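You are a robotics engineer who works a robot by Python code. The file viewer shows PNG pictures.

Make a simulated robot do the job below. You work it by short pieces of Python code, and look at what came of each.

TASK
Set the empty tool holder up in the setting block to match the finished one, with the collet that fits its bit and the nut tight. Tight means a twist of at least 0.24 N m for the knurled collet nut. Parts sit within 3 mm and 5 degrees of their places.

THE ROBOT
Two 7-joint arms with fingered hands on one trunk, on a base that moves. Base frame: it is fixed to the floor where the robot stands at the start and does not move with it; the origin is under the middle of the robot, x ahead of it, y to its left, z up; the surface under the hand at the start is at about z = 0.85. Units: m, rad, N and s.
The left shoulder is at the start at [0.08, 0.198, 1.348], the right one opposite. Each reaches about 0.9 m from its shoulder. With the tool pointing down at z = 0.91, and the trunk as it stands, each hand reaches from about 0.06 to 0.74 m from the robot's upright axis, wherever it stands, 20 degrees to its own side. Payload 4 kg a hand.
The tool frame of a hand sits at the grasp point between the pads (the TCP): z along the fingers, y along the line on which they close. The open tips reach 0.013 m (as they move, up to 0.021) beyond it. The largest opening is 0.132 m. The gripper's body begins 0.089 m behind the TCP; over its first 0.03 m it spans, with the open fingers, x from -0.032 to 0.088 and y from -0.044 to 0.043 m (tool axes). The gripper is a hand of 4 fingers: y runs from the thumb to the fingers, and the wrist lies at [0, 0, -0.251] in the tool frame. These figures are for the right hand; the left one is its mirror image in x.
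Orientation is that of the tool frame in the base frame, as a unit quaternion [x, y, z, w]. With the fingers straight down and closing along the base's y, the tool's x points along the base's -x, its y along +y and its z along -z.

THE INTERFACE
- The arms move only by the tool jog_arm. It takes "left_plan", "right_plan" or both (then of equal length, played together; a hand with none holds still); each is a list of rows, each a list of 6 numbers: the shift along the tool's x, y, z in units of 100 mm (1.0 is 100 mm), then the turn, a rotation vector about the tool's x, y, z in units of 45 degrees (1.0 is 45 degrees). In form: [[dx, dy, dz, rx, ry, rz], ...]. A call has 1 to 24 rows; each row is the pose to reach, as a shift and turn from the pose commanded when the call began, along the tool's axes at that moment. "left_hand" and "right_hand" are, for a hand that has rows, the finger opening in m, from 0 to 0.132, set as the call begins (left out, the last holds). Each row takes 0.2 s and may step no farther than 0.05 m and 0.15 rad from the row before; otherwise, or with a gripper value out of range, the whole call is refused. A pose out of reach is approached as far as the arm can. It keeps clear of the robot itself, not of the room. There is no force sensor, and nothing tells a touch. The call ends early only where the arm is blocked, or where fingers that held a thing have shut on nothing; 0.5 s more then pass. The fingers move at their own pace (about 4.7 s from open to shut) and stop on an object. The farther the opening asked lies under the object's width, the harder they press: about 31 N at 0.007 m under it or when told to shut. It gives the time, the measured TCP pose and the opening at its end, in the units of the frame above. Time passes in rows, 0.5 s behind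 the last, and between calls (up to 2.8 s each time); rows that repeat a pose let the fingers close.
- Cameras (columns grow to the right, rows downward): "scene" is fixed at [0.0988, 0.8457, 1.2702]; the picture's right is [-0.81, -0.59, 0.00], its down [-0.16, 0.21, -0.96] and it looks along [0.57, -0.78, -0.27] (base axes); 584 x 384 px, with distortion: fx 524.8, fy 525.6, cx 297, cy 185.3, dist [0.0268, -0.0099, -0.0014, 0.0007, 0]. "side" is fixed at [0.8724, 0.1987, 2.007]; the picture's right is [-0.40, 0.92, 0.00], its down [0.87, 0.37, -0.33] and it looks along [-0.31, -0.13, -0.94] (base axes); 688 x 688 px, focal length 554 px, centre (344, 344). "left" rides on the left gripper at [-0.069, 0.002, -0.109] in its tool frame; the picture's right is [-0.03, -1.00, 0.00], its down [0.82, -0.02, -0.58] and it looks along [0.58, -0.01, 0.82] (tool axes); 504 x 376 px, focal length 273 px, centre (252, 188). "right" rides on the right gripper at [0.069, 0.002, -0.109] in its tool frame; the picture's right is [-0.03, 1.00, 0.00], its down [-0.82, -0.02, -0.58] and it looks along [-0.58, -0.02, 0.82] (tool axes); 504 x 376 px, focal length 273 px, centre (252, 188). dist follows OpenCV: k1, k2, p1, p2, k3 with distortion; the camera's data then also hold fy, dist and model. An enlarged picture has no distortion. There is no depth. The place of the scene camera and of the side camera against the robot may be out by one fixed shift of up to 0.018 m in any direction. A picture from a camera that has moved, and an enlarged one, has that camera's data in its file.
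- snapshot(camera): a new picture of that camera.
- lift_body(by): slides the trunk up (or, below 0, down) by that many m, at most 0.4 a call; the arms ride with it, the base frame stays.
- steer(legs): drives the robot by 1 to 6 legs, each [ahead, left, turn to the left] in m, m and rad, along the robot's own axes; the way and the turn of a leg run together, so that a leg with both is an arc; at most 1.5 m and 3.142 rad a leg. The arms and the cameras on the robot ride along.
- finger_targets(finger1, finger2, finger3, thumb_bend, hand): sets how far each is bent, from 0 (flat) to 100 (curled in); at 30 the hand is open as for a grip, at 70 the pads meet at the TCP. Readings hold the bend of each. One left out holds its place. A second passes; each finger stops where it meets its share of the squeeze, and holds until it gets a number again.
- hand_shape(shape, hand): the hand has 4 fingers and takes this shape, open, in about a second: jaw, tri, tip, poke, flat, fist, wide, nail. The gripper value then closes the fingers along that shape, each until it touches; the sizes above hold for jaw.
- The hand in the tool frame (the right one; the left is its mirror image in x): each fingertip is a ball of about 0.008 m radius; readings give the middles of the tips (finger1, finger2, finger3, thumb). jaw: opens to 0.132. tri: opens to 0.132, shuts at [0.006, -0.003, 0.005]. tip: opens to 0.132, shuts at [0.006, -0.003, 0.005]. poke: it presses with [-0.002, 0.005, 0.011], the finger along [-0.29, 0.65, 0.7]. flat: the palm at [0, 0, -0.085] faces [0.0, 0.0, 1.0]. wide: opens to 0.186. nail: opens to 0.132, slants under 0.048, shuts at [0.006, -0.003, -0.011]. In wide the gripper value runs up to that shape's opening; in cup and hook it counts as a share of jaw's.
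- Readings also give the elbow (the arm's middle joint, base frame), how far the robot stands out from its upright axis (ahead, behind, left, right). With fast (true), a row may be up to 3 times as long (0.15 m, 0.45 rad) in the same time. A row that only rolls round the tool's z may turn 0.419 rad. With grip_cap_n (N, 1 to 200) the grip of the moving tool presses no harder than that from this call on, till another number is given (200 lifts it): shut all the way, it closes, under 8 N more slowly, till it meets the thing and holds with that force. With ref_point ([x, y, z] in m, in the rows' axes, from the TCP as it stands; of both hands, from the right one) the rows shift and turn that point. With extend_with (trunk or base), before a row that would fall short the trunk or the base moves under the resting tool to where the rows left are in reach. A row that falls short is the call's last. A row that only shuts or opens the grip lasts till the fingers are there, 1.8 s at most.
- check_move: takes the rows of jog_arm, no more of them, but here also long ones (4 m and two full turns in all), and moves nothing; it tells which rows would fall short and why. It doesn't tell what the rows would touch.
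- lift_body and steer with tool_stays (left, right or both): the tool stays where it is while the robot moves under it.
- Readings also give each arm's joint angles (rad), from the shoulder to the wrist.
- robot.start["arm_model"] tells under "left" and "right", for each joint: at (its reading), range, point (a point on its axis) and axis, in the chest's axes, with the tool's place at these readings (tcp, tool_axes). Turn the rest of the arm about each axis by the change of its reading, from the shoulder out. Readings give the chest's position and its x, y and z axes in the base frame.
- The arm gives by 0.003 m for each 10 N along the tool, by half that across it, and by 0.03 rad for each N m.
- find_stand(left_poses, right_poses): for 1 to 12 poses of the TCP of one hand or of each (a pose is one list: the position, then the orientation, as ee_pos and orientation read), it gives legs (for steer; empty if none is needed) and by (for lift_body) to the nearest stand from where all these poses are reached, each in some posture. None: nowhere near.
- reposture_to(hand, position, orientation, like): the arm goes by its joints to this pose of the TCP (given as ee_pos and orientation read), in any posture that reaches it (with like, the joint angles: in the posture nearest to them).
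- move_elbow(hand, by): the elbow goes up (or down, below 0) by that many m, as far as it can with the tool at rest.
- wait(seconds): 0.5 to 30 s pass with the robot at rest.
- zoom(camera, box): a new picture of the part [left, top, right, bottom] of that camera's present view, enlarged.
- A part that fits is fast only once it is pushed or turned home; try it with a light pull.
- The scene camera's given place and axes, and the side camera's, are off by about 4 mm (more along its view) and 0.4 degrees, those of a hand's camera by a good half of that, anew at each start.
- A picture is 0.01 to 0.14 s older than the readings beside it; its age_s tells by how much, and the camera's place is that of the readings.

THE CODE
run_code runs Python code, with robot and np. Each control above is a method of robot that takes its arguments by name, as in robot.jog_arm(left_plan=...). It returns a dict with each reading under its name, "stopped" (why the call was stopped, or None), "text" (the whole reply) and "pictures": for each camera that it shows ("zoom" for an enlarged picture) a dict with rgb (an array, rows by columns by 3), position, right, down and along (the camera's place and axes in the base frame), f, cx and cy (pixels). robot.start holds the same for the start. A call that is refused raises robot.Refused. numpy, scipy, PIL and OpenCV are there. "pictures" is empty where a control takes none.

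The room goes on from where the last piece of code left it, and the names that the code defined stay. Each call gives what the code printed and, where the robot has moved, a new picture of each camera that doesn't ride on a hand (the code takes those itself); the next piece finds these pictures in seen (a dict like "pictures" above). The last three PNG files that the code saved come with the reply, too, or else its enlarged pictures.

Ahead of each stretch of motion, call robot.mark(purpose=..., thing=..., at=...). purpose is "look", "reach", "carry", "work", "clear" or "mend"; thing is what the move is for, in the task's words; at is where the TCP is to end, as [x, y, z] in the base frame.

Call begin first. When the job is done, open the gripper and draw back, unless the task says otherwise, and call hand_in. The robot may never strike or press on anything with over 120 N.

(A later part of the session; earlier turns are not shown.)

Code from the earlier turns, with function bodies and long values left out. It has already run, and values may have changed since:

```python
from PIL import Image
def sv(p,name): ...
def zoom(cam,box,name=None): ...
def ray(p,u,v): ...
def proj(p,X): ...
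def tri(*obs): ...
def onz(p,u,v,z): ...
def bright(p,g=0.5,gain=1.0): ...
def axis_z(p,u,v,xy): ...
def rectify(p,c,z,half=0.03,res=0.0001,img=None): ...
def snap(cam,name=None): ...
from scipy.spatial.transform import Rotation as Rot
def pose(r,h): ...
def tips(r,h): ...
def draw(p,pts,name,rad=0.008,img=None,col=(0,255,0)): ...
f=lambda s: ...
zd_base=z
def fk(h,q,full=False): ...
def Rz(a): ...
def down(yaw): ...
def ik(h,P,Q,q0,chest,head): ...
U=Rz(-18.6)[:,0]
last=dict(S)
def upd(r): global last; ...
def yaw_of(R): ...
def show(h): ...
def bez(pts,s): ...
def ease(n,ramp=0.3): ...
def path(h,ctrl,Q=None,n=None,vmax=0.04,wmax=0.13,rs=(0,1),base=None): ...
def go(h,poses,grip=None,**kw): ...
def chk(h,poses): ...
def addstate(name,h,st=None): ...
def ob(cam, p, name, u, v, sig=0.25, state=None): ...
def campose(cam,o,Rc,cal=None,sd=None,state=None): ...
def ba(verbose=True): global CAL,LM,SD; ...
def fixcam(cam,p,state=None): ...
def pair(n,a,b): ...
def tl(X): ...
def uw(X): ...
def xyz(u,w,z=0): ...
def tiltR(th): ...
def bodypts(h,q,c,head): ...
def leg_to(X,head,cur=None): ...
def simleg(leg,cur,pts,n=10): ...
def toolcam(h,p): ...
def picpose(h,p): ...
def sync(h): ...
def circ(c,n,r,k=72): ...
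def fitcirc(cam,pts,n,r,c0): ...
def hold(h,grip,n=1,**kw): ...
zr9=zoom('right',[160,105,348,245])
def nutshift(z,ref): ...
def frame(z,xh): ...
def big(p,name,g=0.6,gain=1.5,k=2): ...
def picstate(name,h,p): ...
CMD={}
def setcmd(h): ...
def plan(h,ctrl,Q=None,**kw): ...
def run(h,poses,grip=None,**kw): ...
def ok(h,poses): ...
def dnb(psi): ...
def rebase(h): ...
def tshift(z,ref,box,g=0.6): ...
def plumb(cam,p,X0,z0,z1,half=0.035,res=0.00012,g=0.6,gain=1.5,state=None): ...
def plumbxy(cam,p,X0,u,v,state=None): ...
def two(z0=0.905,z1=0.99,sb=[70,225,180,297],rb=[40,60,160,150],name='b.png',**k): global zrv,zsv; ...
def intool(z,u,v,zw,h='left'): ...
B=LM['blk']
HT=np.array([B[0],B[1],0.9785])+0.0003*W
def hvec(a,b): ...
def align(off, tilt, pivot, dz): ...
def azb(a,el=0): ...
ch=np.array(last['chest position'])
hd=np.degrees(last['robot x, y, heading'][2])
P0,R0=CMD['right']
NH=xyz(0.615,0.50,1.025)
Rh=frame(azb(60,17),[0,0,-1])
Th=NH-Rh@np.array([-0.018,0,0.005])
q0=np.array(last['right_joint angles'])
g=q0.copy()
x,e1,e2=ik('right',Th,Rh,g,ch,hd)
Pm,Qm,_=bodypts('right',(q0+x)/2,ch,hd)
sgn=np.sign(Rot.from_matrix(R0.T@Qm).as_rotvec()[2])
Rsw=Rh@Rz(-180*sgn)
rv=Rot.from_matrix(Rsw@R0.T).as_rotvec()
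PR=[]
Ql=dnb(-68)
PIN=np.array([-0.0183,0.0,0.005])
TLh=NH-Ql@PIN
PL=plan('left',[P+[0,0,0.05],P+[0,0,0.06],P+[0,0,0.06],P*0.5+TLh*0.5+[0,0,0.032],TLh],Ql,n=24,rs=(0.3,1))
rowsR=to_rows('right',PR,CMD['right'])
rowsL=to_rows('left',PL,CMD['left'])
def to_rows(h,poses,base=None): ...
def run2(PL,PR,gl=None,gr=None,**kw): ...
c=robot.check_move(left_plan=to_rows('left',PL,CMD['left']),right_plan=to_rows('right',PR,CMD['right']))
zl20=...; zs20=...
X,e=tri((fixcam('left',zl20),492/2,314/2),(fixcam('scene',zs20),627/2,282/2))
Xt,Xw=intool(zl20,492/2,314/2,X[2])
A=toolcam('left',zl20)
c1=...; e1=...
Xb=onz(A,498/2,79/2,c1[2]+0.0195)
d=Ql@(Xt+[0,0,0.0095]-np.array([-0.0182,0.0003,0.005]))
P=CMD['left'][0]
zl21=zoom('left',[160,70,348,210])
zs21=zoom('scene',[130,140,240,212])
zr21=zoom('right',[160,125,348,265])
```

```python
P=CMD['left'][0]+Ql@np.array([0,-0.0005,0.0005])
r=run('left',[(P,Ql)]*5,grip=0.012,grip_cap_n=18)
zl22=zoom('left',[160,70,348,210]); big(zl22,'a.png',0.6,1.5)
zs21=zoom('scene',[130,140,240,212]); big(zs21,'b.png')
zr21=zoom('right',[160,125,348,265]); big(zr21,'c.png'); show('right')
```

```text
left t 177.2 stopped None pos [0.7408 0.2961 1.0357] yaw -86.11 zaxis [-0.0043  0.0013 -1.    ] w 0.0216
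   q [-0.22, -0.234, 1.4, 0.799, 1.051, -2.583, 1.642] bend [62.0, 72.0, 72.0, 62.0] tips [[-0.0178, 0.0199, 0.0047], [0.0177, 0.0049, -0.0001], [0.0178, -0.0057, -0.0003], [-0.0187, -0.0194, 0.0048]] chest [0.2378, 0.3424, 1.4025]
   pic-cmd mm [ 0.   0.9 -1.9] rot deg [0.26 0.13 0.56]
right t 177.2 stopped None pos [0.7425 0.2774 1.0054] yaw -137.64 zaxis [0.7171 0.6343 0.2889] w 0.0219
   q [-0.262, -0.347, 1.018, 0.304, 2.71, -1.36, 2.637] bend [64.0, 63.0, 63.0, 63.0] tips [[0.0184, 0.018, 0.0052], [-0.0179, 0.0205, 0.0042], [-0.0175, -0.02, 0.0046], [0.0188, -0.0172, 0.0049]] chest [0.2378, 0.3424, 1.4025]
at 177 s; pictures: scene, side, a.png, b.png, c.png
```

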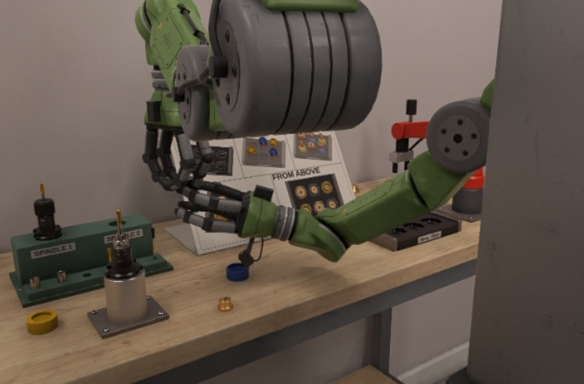

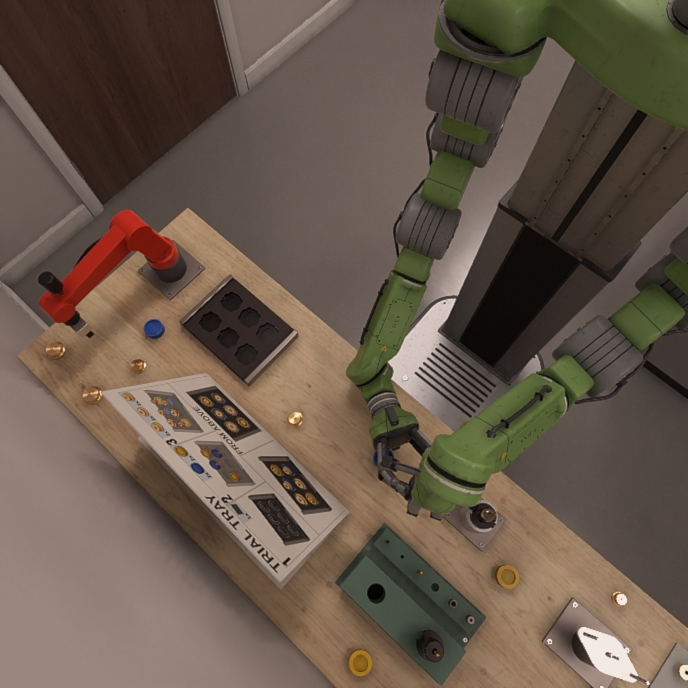

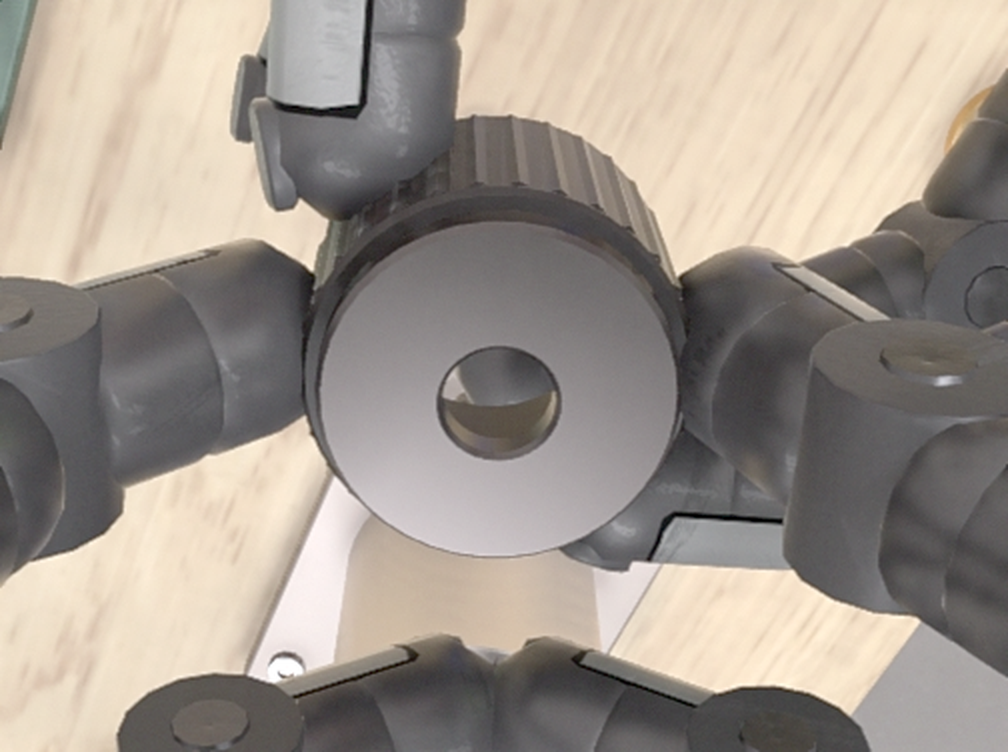

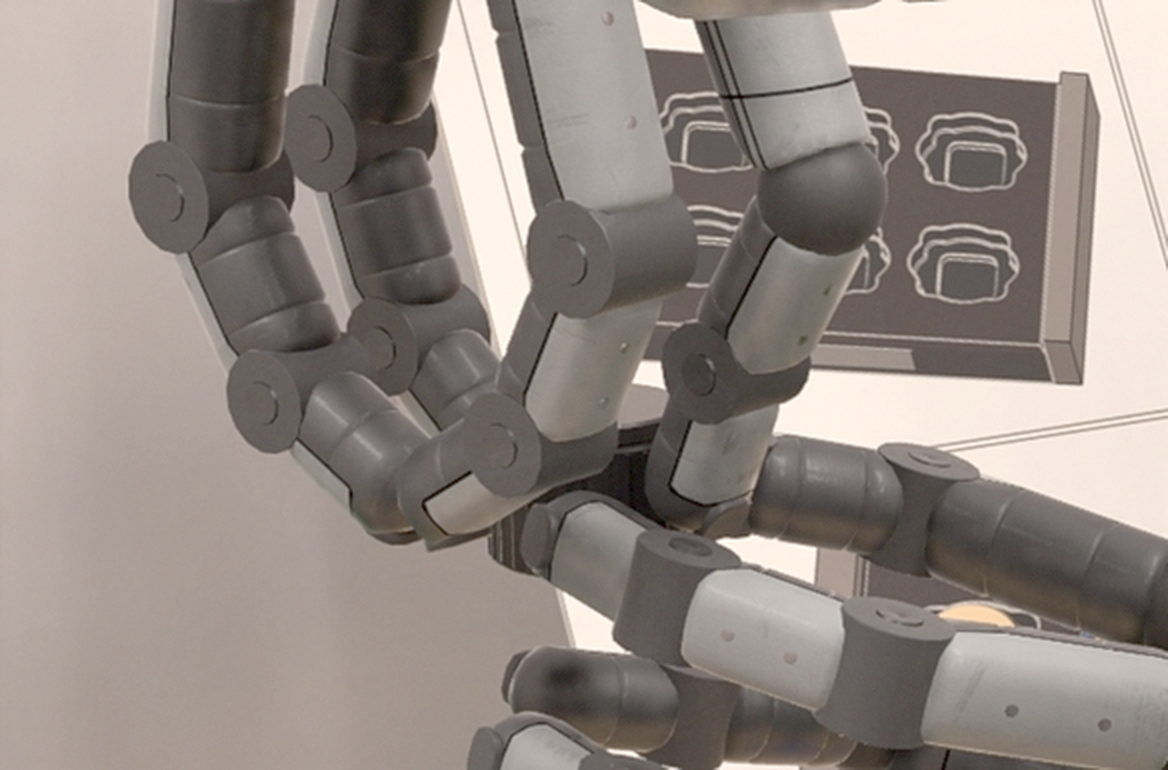

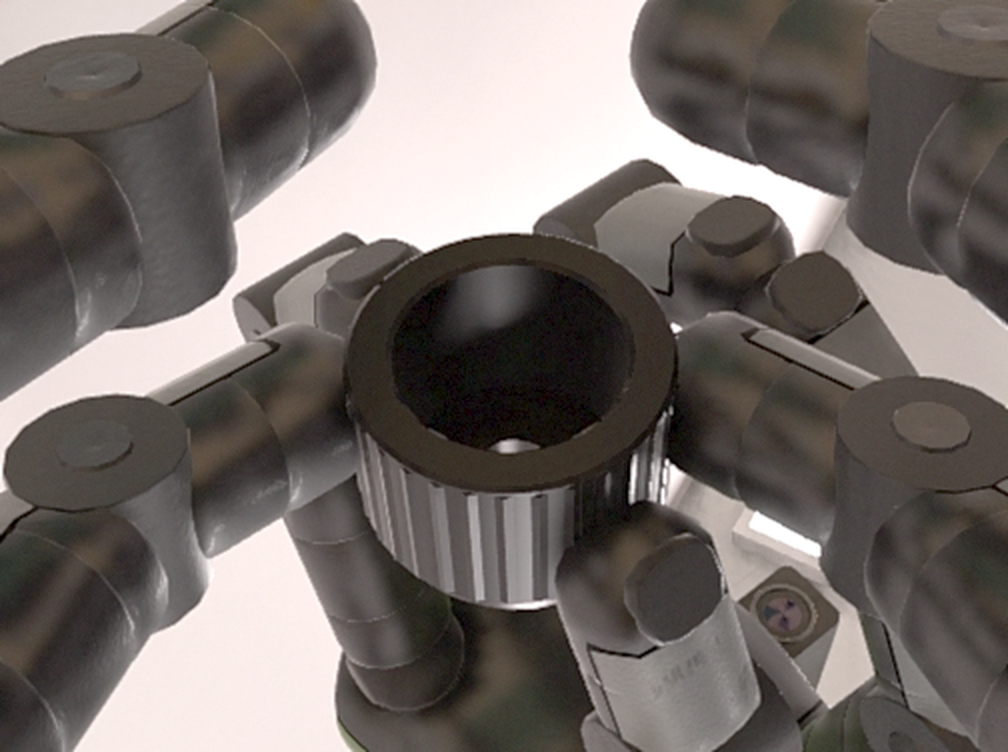

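```python
r=run('right',[CMD['right']]*3,grip=0.037)
zl23=zoom('left',[160,70,348,210]); big(zl23,'a.png',0.6,1.5); print(tshift(zl23,zl22,(175,110,325,270)))
zr21=zoom('right',[160,125,348,265]); big(zr21,'c.png')
```

```text
right t 178.7 stopped None pos [0.7423 0.278  1.0061] yaw -138.07 zaxis [0.7177 0.6347 0.2865] w 0.0355
   q [-0.264, -0.349, 1.021, 0.304, 2.709, -1.356, 2.635] bend [59.0, 63.0, 63.0, 59.0] tips [[0.0181, 0.0256, 0.0047], [-0.0175, 0.0205, 0.0037], [-0.0174, -0.0195, 0.0029], [0.0185, -0.0259, 0.0053]] chest [0.2378, 0.3424, 1.4025]
   pic-cmd mm [0.9 1.3 1.3] rot deg [-0.18  0.2   0.2 ]
(3, -2, 0.95)
at 179 s; pictures: scene, side, a.png, c.png
```

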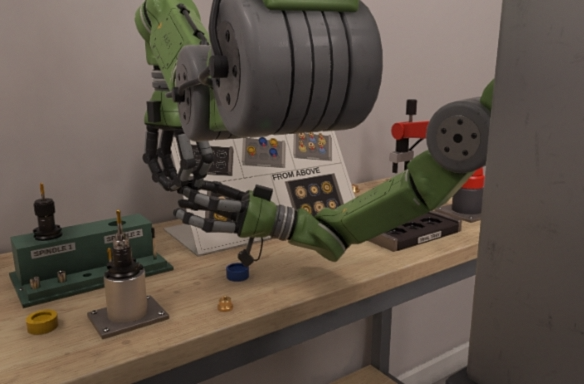

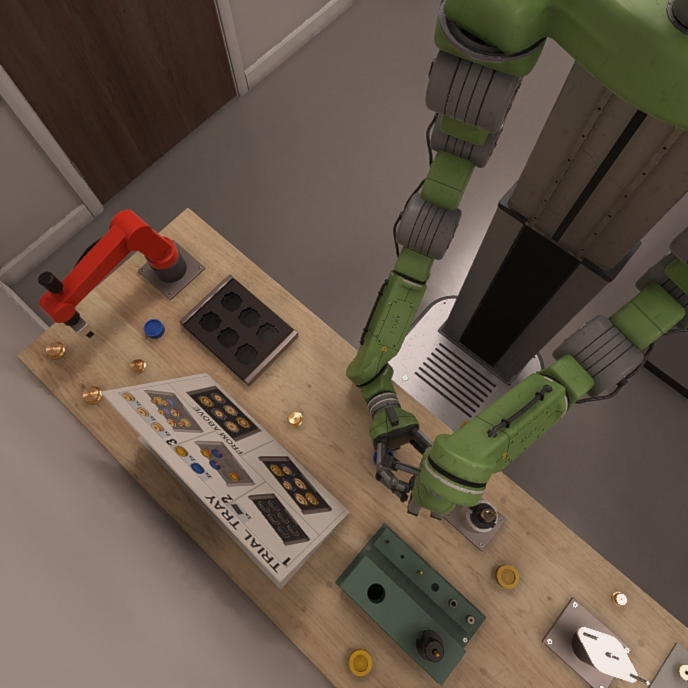

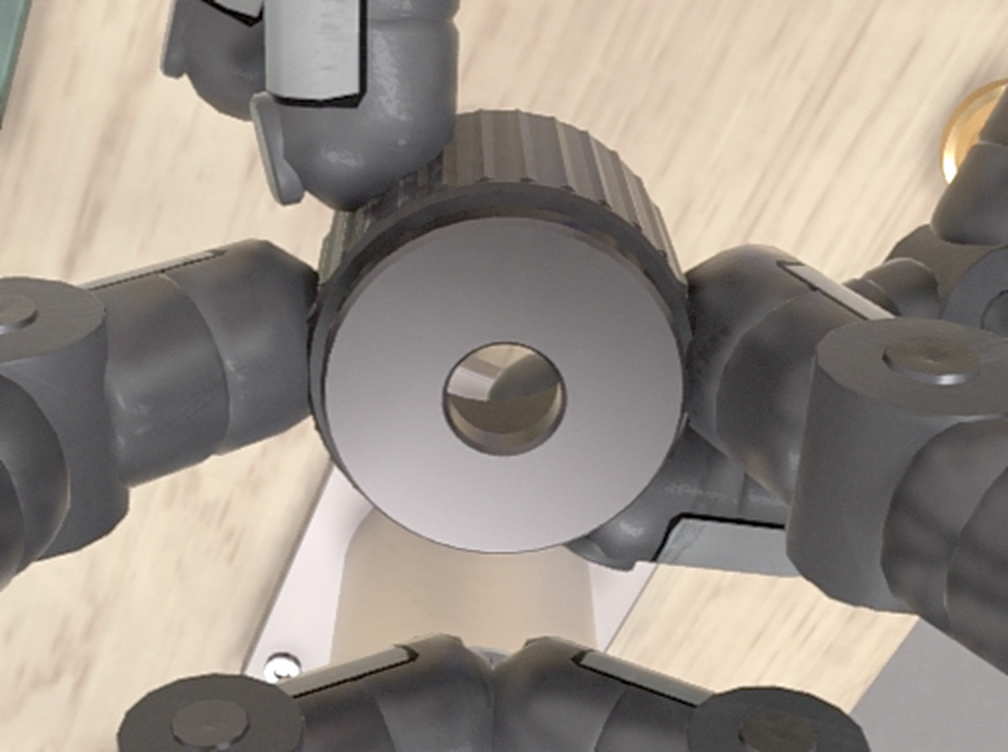

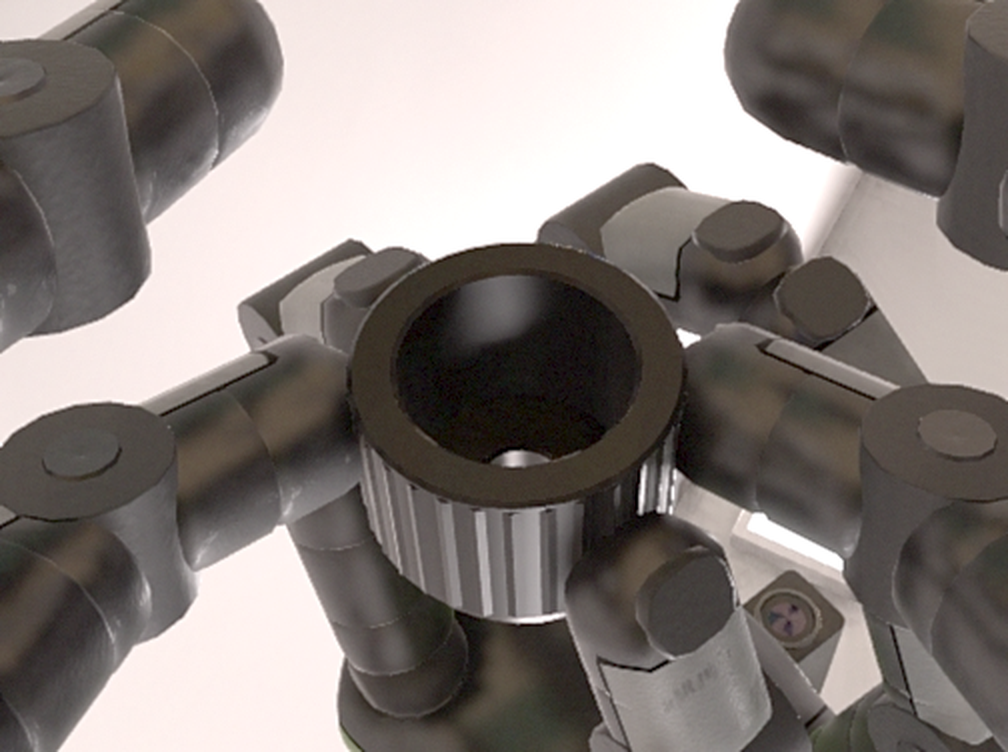

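```python
r=run('right',[CMD['right']]*4,grip=0.058)
zl23=zoom('left',[140,55,368,225]); big(zl23,'a.png',0.6,1.5)
print(tshift(zoom('left',[160,70,348,210]),zl22,(175,110,325,270))); show('left')
zr21=zoom('right',[140,110,368,280]); big(zr21,'c.png')
```

```text
right t 180.4 stopped None pos [0.7417 0.2768 1.0048] yaw -137.93 zaxis [0.7179 0.6336 0.2885] w 0.0572
   q [-0.262, -0.349, 1.019, 0.304, 2.71, -1.361, 2.639] bend [53.0, 53.0, 53.0, 53.0] tips [[0.0186, 0.0362, 0.0051], [-0.0173, 0.0371, 0.0041], [-0.0173, -0.0367, 0.0065], [0.0189, -0.0368, 0.0048]] chest [0.2378, 0.3424, 1.4025]
   pic-cmd mm [ 0.2 -0.3  0.2] rot deg [0.   0.17 0.22]
(0, -2, 0.92)
left t 180.4 stopped None pos [0.7405 0.2961 1.0378] yaw -86.19 zaxis [-0.0043  0.0013 -1.    ] w 0.0213
   q [-0.218, -0.239, 1.401, 0.803, 1.051, -2.585, 1.641] bend [62.0, 71.0, 71.0, 63.0] tips [[-0.0174, 0.0223, 0.0041], [0.0183, 0.007, 0.0004], [0.018, -0.0081, 0.0015], [-0.0179, -0.0214, 0.0065]] chest [0.2378, 0.3424, 1.4025]
at 180 s; pictures: scene, side, a.png, c.png
```

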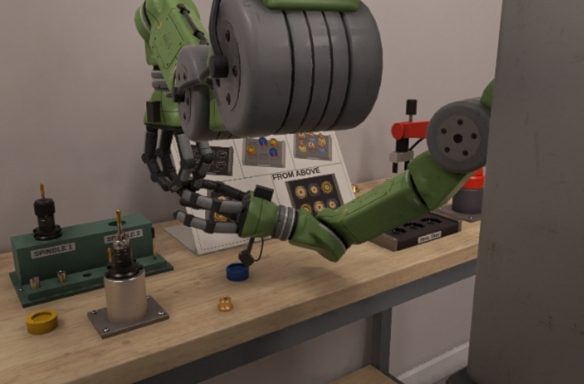

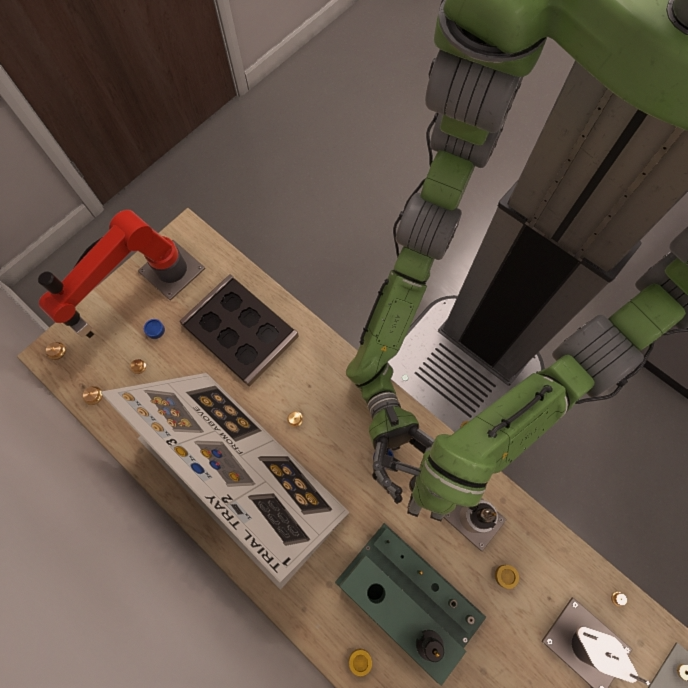

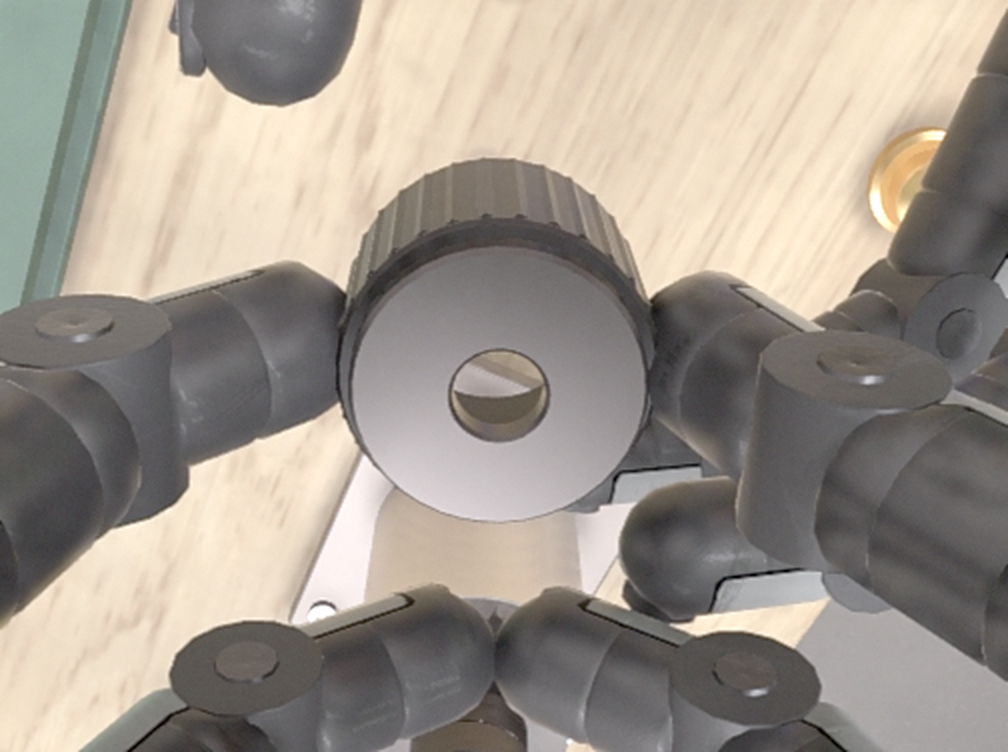

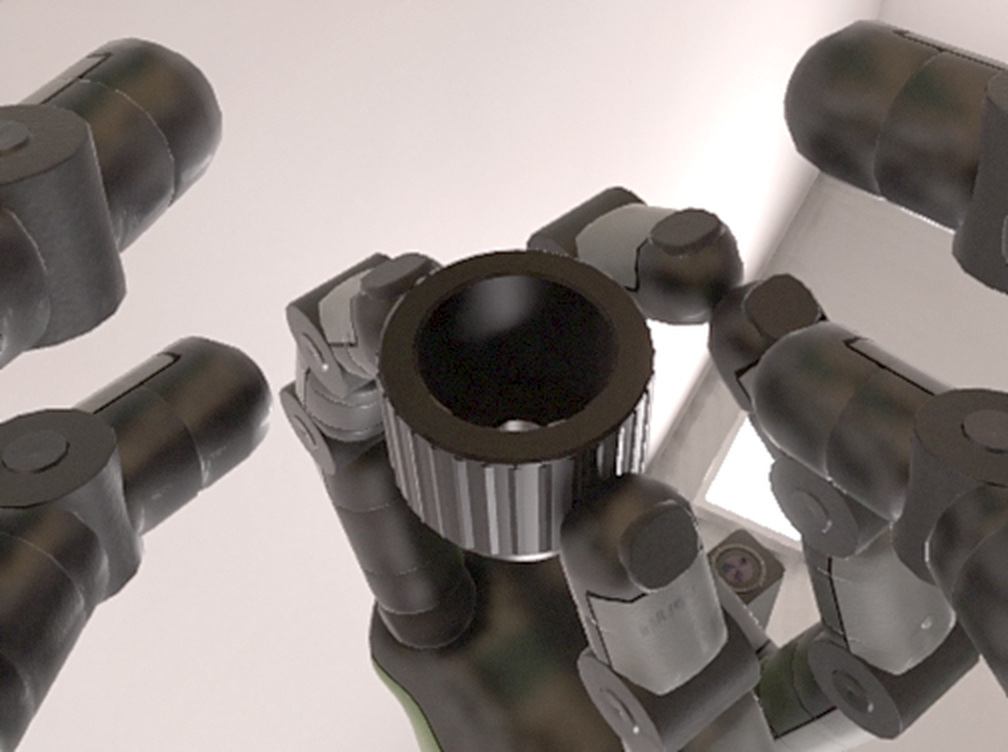

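```python
A=toolcam('left',zl23)
Xt=onz(A,499/2,394/2,-0.0045); print(Xt)
NP=np.array([Xt[0],Xt[1],0.005])
Qn=dnb(14); TN=HT-Qn@NP; TN[2]=1.049
ch=np.array(last['chest position'])
print(ik('left',TN,Qn,np.array([0.1,-0.58,1.65,0.92,1.1,-2.64,2.7]),ch,hd))
P=CMD['left'][0]; N0=P+Ql@NP; N1=TN+Qn@NP
tmp=path('left',[N0+[0,0,0.025],N0+[0,0,0.027],N0*0.5+N1*0.5+[0,0,0.02],N1+[0,0,0.006],N1],Qn,n=22,rs=(0.17,1),base=(N0,Ql))
PL=[(p-Qq@NP,Qq) for p,Qq in tmp]; print([uw(p).round(3) for p,_ in tmp[::2]])
P0,R0=CMD['right']; Rr=frame(azb(62,0),[0,0,-1])@Rz(-28); Tr=xyz(0.615,0.37,1.0)
PR=plan('right',[P0-0.05*azb(60,8),P0*0.3+Tr*0.7-0.015*U,Tr],Rr,n=22,rs=(0.15,1)); print([uw(p).round(3) for p,_ in PR[::2]])
print(ik('right',Tr,Rr,np.array(last['right_joint angles']),ch,hd))
rl=np.array(to_rows('left',PL,CMD['left'])); print(np.abs(np.diff(rl[:,5])).max()*np.pi/4)
c=robot.check_move(left_plan=to_rows('left',PL,CMD['left']),right_plan=to_rows('right',PR,CMD['right'])); print(c['text'])
```

```text
[-0.0176  0.0003 -0.0045]
(array([ 0.056 , -0.63  ,  1.6581,  0.9515,  1.0802, -2.6189,  2.8265]), np.float64(0.00022619987142426126), np.float64(5.522429486296951e-05))
[array([0.615, 0.5  , 1.033]), array([0.615, 0.5  , 1.039]), array([0.614, 0.504, 1.05 ]), array([0.607, 0.52 , 1.055]), array([0.6  , 0.539, 1.056]), array([0.593, 0.557, 1.055]), array([0.585, 0.576, 1.054]), array([0.578, 0.594, 1.052]), array([0.572, 0.611, 1.05 ]), array([0.567, 0.622, 1.047]), array([0.565, 0.627, 1.045])]
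[array([0.615, 0.5  , 1.006]), array([0.612, 0.495, 1.006]), array([0.608, 0.486, 1.004]), array([0.603, 0.47 , 1.003]), array([0.601, 0.453, 1.002]), array([0.6  , 0.436, 1.001]), array([0.602, 0.418, 1.001]), array([0.605, 0.401, 1.001]), array([0.61 , 0.386, 1.001]), array([0.613, 0.376, 1.   ]), array([0.615, 0.371, 1.   ])]
(array([ 0.1943, -0.5909,  1.2888,  0.4493,  2.1489, -1.5361,  2.663 ]), np.float64(0.0009667619426322825), np.float64(0.0004227876719774867))
0.1117916291309837
every row is in reach
left fingertips at the last pose, as now bent (base frame): [[0.737, 0.436, 1.044], [0.7, 0.424, 1.048], [0.699, 0.409, 1.048], [0.734, 0.393, 1.043]]
right fingertips at the last pose, as now bent (base frame): [[0.688, 0.173, 0.966], [0.676, 0.186, 0.998], [0.721, 0.139, 1.032], [0.732, 0.126, 1.0]]
at 180 s; pictures: scene, side
```

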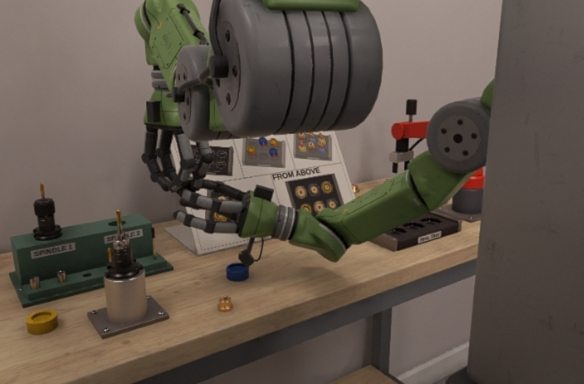

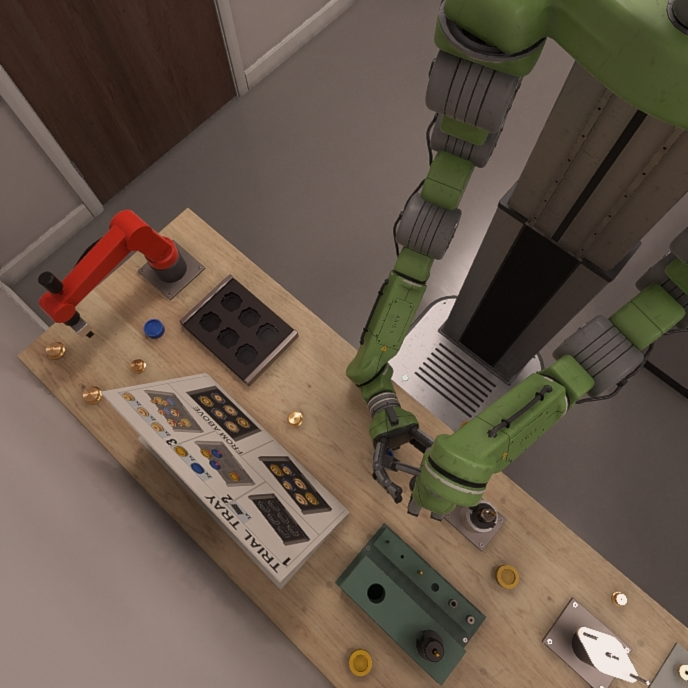

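```python
Cb=fixcam('side',zd_base)
print('plinth',[onz(Cb,*uv,0.275).round(3) for uv in [(205,193),(470,295)]],'column foot',[onz(Cb,*uv,0.285).round(3) for uv in [(218,183),(466,280)]])
zc=zoom('side',[420,60,688,400]); Image.fromarray(bright(zc,0.6,1.3)).save('a.png')
ps=snap('scene'); q=fixcam('scene',ps); c=np.r_[last['robot x, y, heading'][:2],0]; Rb=Rz(hd)
for uv in [(503,20),(490,150),(477,300)]:
    o,d=ray(q,*uv); o=Rb.T@(o-c); d=Rb.T@d; print(uv,[(o+d*(y-o[1])/d[1]).round(3) for y in (0.13,0.15,0.17)])
print(bodypts('left',last['left_joint angles'],ch,hd)[2][2],proj(fixcam('side',zc),bodypts('left',last['left_joint angles'],ch,hd)[2][2]),proj(fixcam('side',zc),bodypts('right',last['right_joint angles'],ch,hd)[2][2]))
```

```text
plinth [array([-0.046, -0.14 ,  0.275]), array([-0.043,  0.149,  0.275])] column foot [array([-0.056, -0.131,  0.285]), array([-0.052,  0.14 ,  0.285])]
(503, 20) [array([-0.073,  0.13 ,  1.269]), array([-0.087,  0.15 ,  1.268]), array([-0.1  ,  0.17 ,  1.267])]
(490, 150) [array([-0.074,  0.13 ,  1.185]), array([-0.087,  0.15 ,  1.19 ]), array([-0.1  ,  0.17 ,  1.194])]
(477, 300) [array([-0.075,  0.13 ,  1.074]), array([-0.088,  0.15 ,  1.085]), array([-0.101,  0.17 ,  1.097])]
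[0.3378 0.526  1.2396] [681.5876 451.9604] [244.4541 135.4075]
at 180 s; pictures: a.png
```

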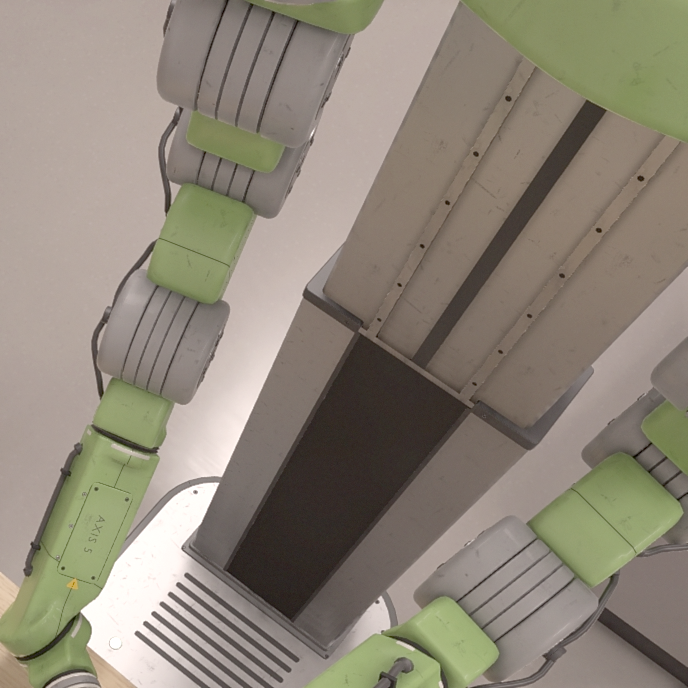

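```python
Tr=xyz(0.635,0.375,1.0); Rr=frame(azb(66,0),[0,0,-1])@Rz(-28)
PR=plan('right',[P0-0.05*azb(60,8),P0*0.3+Tr*0.7-0.02*U,Tr],Rr,n=22,rs=(0.15,1))
print(ik('right',Tr,Rr,np.array(last['right_joint angles']),ch,hd))
c=robot.check_move(left_plan=to_rows('left',PL,CMD['left']),right_plan=to_rows('right',PR,CMD['right'])); print(c['text'])
if 'every row' in c['text']:
    robot.mark(purpose='carry',thing='knurled collet nut',at=[float(TN[0]),float(TN[1]),0.99])
    r=run2(PL,PR)
    zl24=zoom('left',[160,70,348,210]); big(zl24,'a.png',0.6,1.5)
    pr=snap('right','c.png')
    def autobox(cam,z0,z1,half):
        p=fixcam(cam,snap(cam)); X=np.array([[B[0]+a,B[1]+b,z] for a in(-half,half) for b in(-half,half) for z in(z0,z1)]); uv=proj(p,X); H_,W_=p['rgb'].shape[:2]
        lo=np.maximum(uv.min(0),0); hi=np.minimum(uv.max(0),[W_,H_]); return [int(lo[0]),int(lo[1]),int(hi[0]),int(hi[1])]
    def two2(z0,z1,half=0.03,res=0.0001,**k): two(z0,z1,sb=autobox('scene',z0,z1,half*0.8),rb=autobox('right',z0,z1,half*0.8),half=half,res=res,**k)
    two2(0.96,1.065,half=0.035,res=0.00013)
```

```text
(array([ 0.1831, -0.4152,  1.2051,  0.362 ,  2.1494, -1.6041,  2.7015]), np.float64(0.0007033617348944243), np.float64(0.0003277122628788073))
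every row is in reach
left fingertips at the last pose, as now bent (base frame): [[0.737, 0.436, 1.044], [0.7, 0.424, 1.048], [0.699, 0.409, 1.048], [0.734, 0.393, 1.043]]
right fingertips at the last pose, as now bent (base frame): [[0.707, 0.17, 0.966], [0.694, 0.182, 0.998], [0.743, 0.139, 1.032], [0.755, 0.126, 1.0]]
left t 185.1 stopped None pos [0.7174 0.4147 1.0491] yaw -4.82 zaxis [ 0.0022  0.0039 -1.    ] w 0.022
   q [0.044, -0.637, 1.662, 0.967, 1.094, -2.641, 2.845] bend [62.0, 73.0, 72.0, 63.0] tips [[-0.0174, 0.0223, 0.0041], [0.018, 0.0049, 0.0], [0.0181, -0.0056, 0.0002], [-0.0181, -0.0199, 0.0053]] chest [0.2371, 0.3438, 1.4009]
right t 185.1 stopped None pos [0.7203 0.1506 1.0005] yaw 137.20 zaxis [0.68   0.7332 0.0003] w 0.0573
   q [0.201, -0.436, 1.222, 0.379, 2.15, -1.614, 2.717] bend [53.0, 53.0, 53.0, 53.0] tips [[0.0186, 0.0362, 0.0051], [-0.0173, 0.0371, 0.0041], [-0.0173, -0.0367, 0.0065], [0.0189, -0.0368, 0.0048]] chest [0.2371, 0.3438, 1.4009]
at 185 s; pictures: scene, side, a.png, c.png, b.png
```

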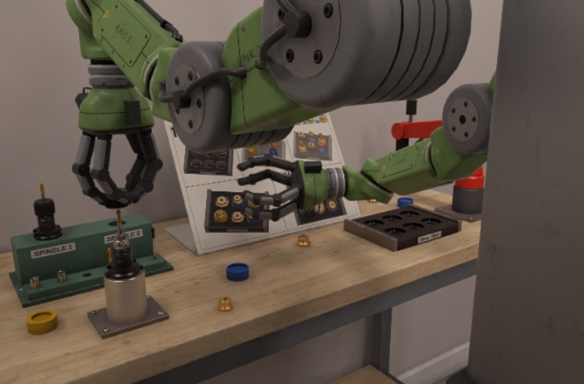

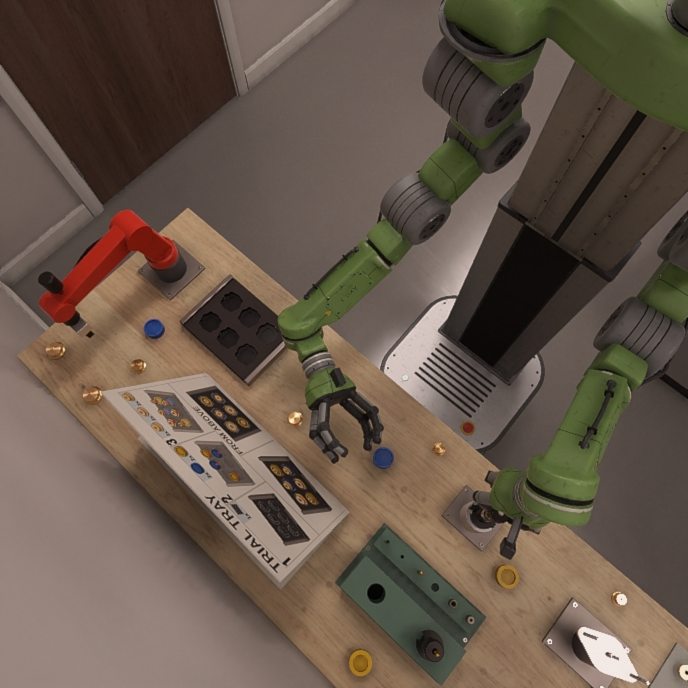

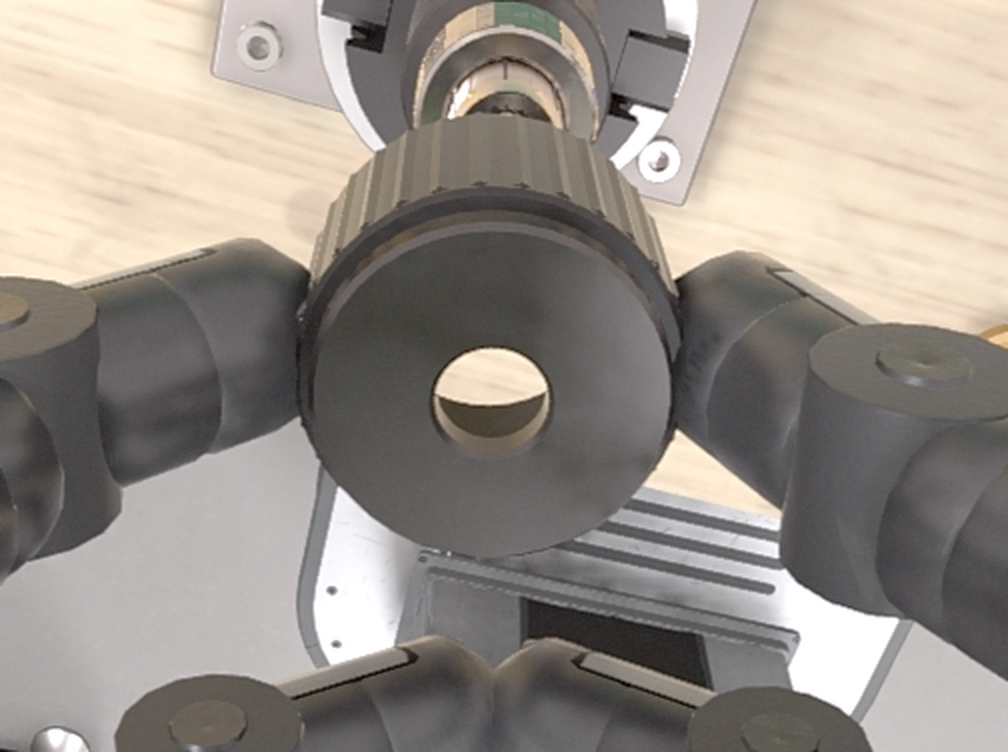

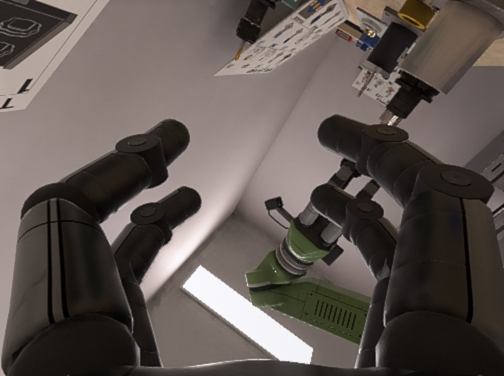

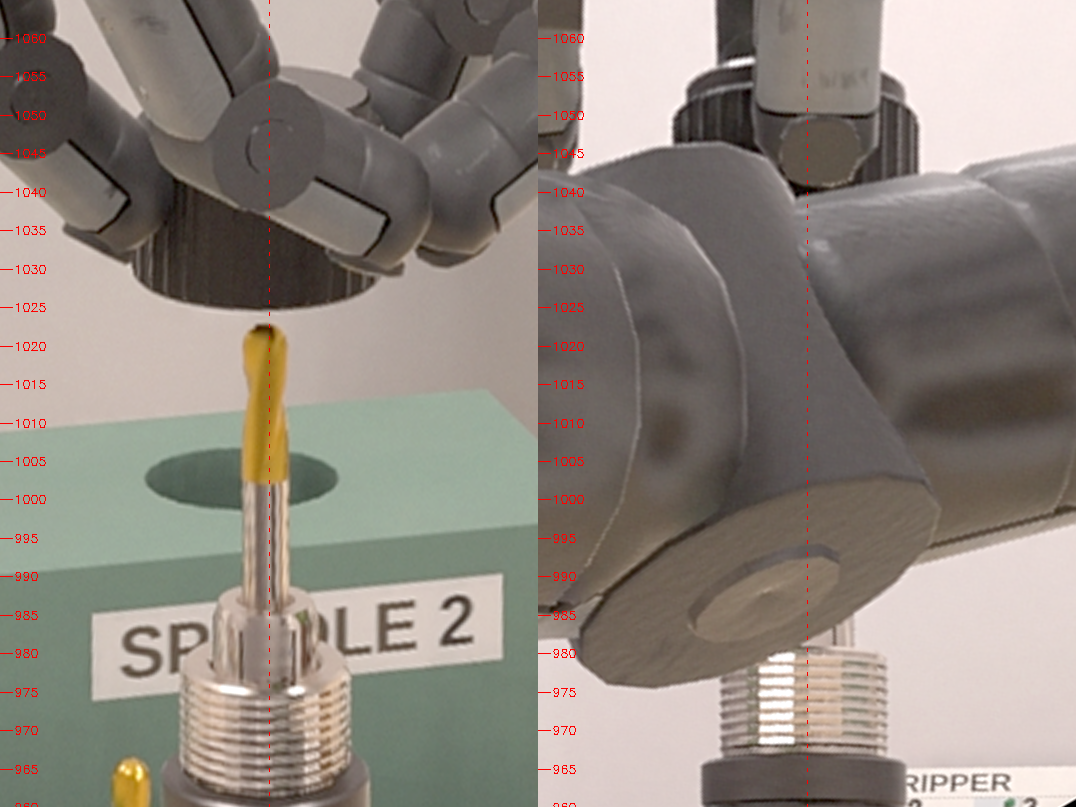

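```python
P,Qq=CMD['left']; P1=P-hvec(-1.1,-1.05)/1000-[0,0,0.02]
PL=plan('left',[P1+[0,0,0.012],P1],Qq,n=11)
r=run2(PL,[CMD['right']]*11,gr=0.132)
zl24=zoom('left',[160,70,348,210]); big(zl24,'a.png',0.6,1.5)
two2(0.96,1.04,half=0.028,res=0.0001,g=0.5,gain=1.8)
```

```text
left t 188.5 stopped None pos [0.7187 0.414  1.0293] yaw -4.47 zaxis [ 0.0022  0.0039 -1.    ] w 0.022
   q [0.038, -0.618, 1.587, 0.997, 1.042, -2.578, 2.806] bend [62.0, 73.0, 72.0, 63.0] tips [[-0.0174, 0.0223, 0.0041], [0.018, 0.0049, 0.0], [0.0181, -0.0056, 0.0002], [-0.0181, -0.0199, 0.0053]] chest [0.2373, 0.3438, 1.4009]
right t 188.5 stopped None pos [0.7203 0.1507 1.0003] yaw 137.20 zaxis [0.68   0.7332 0.0003] w 0.1323
   q [0.199, -0.438, 1.222, 0.379, 2.149, -1.613, 2.717] bend [30.0, 30.0, 30.0, 30.0] tips [[0.018, 0.0744, 0.0047], [-0.018, 0.0738, 0.0058], [-0.0181, -0.0745, 0.0057], [0.019, -0.0742, 0.0055]] chest [0.2373, 0.3438, 1.4009]
at 188 s; pictures: scene, side, a.png, b.png
```

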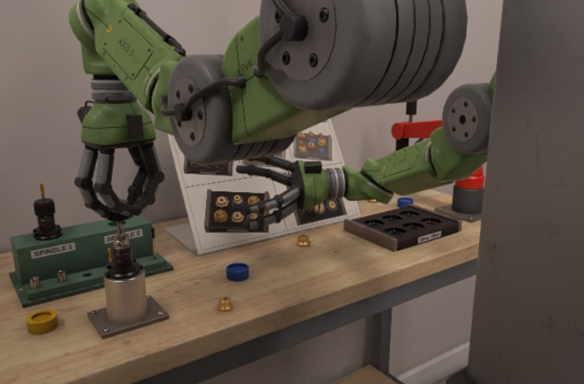

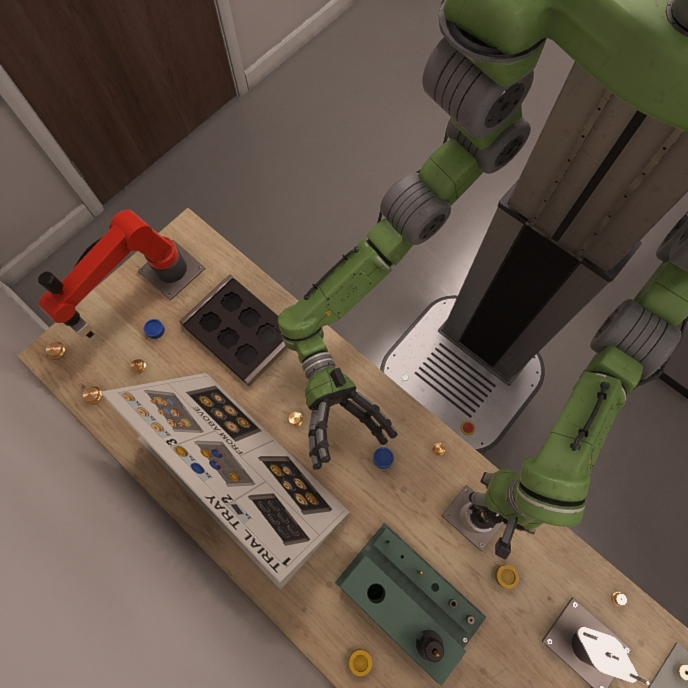

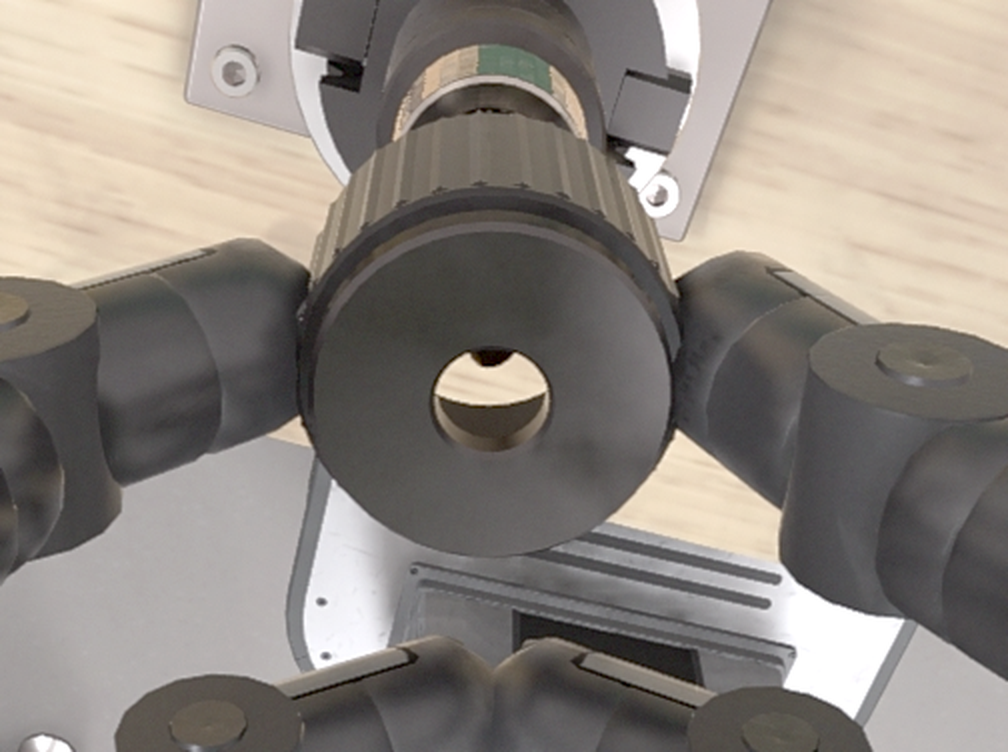

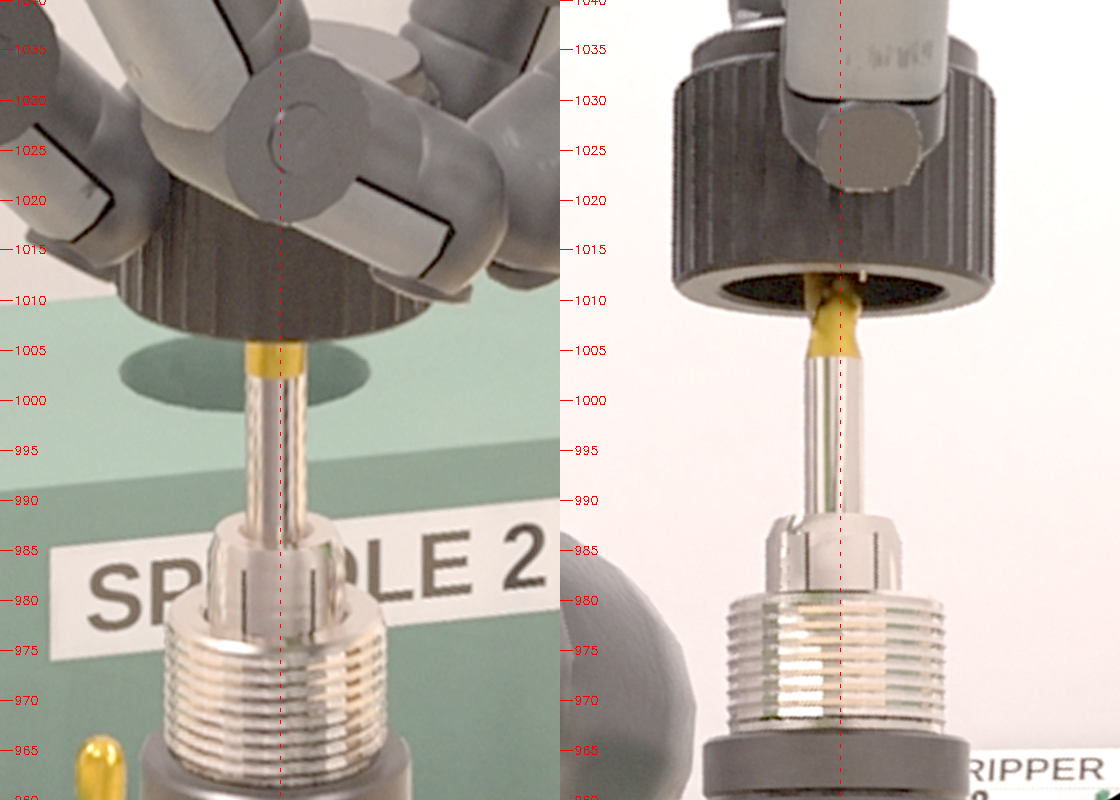

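```python
P1,Q1=align((0.0,-0.2),(-0.6,-0.3),np.array([B[0],B[1],1.011]),-0.0285)
r=run('left',plan('left',[P1],Q1,n=8))
zl25=zoom('left',[160,70,348,210]); big(zl25,'a.png',0.6,1.5)
two2(0.955,1.03,half=0.028,res=0.0001,g=0.5,gain=1.8)
```

```text
left t 190.3 stopped None pos [0.7189 0.4133 1.0004] yaw -4.47 zaxis [ 0.0055 -0.0122 -0.9999] w 0.0219
   q [0.047, -0.602, 1.471, 1.054, 0.969, -2.468, 2.717] bend [62.0, 73.0, 72.0, 63.0] tips [[-0.0186, 0.0203, 0.0051], [0.018, 0.0049, 0.0], [0.0181, -0.0056, 0.0002], [-0.0181, -0.0199, 0.0053]] chest [0.2373, 0.3437, 1.4009]
   pic-cmd mm [-0.2  0.6 -0.8] rot deg [ 0.31 -0.09  0.37]
at 190 s; pictures: scene, side, a.png, b.png
```

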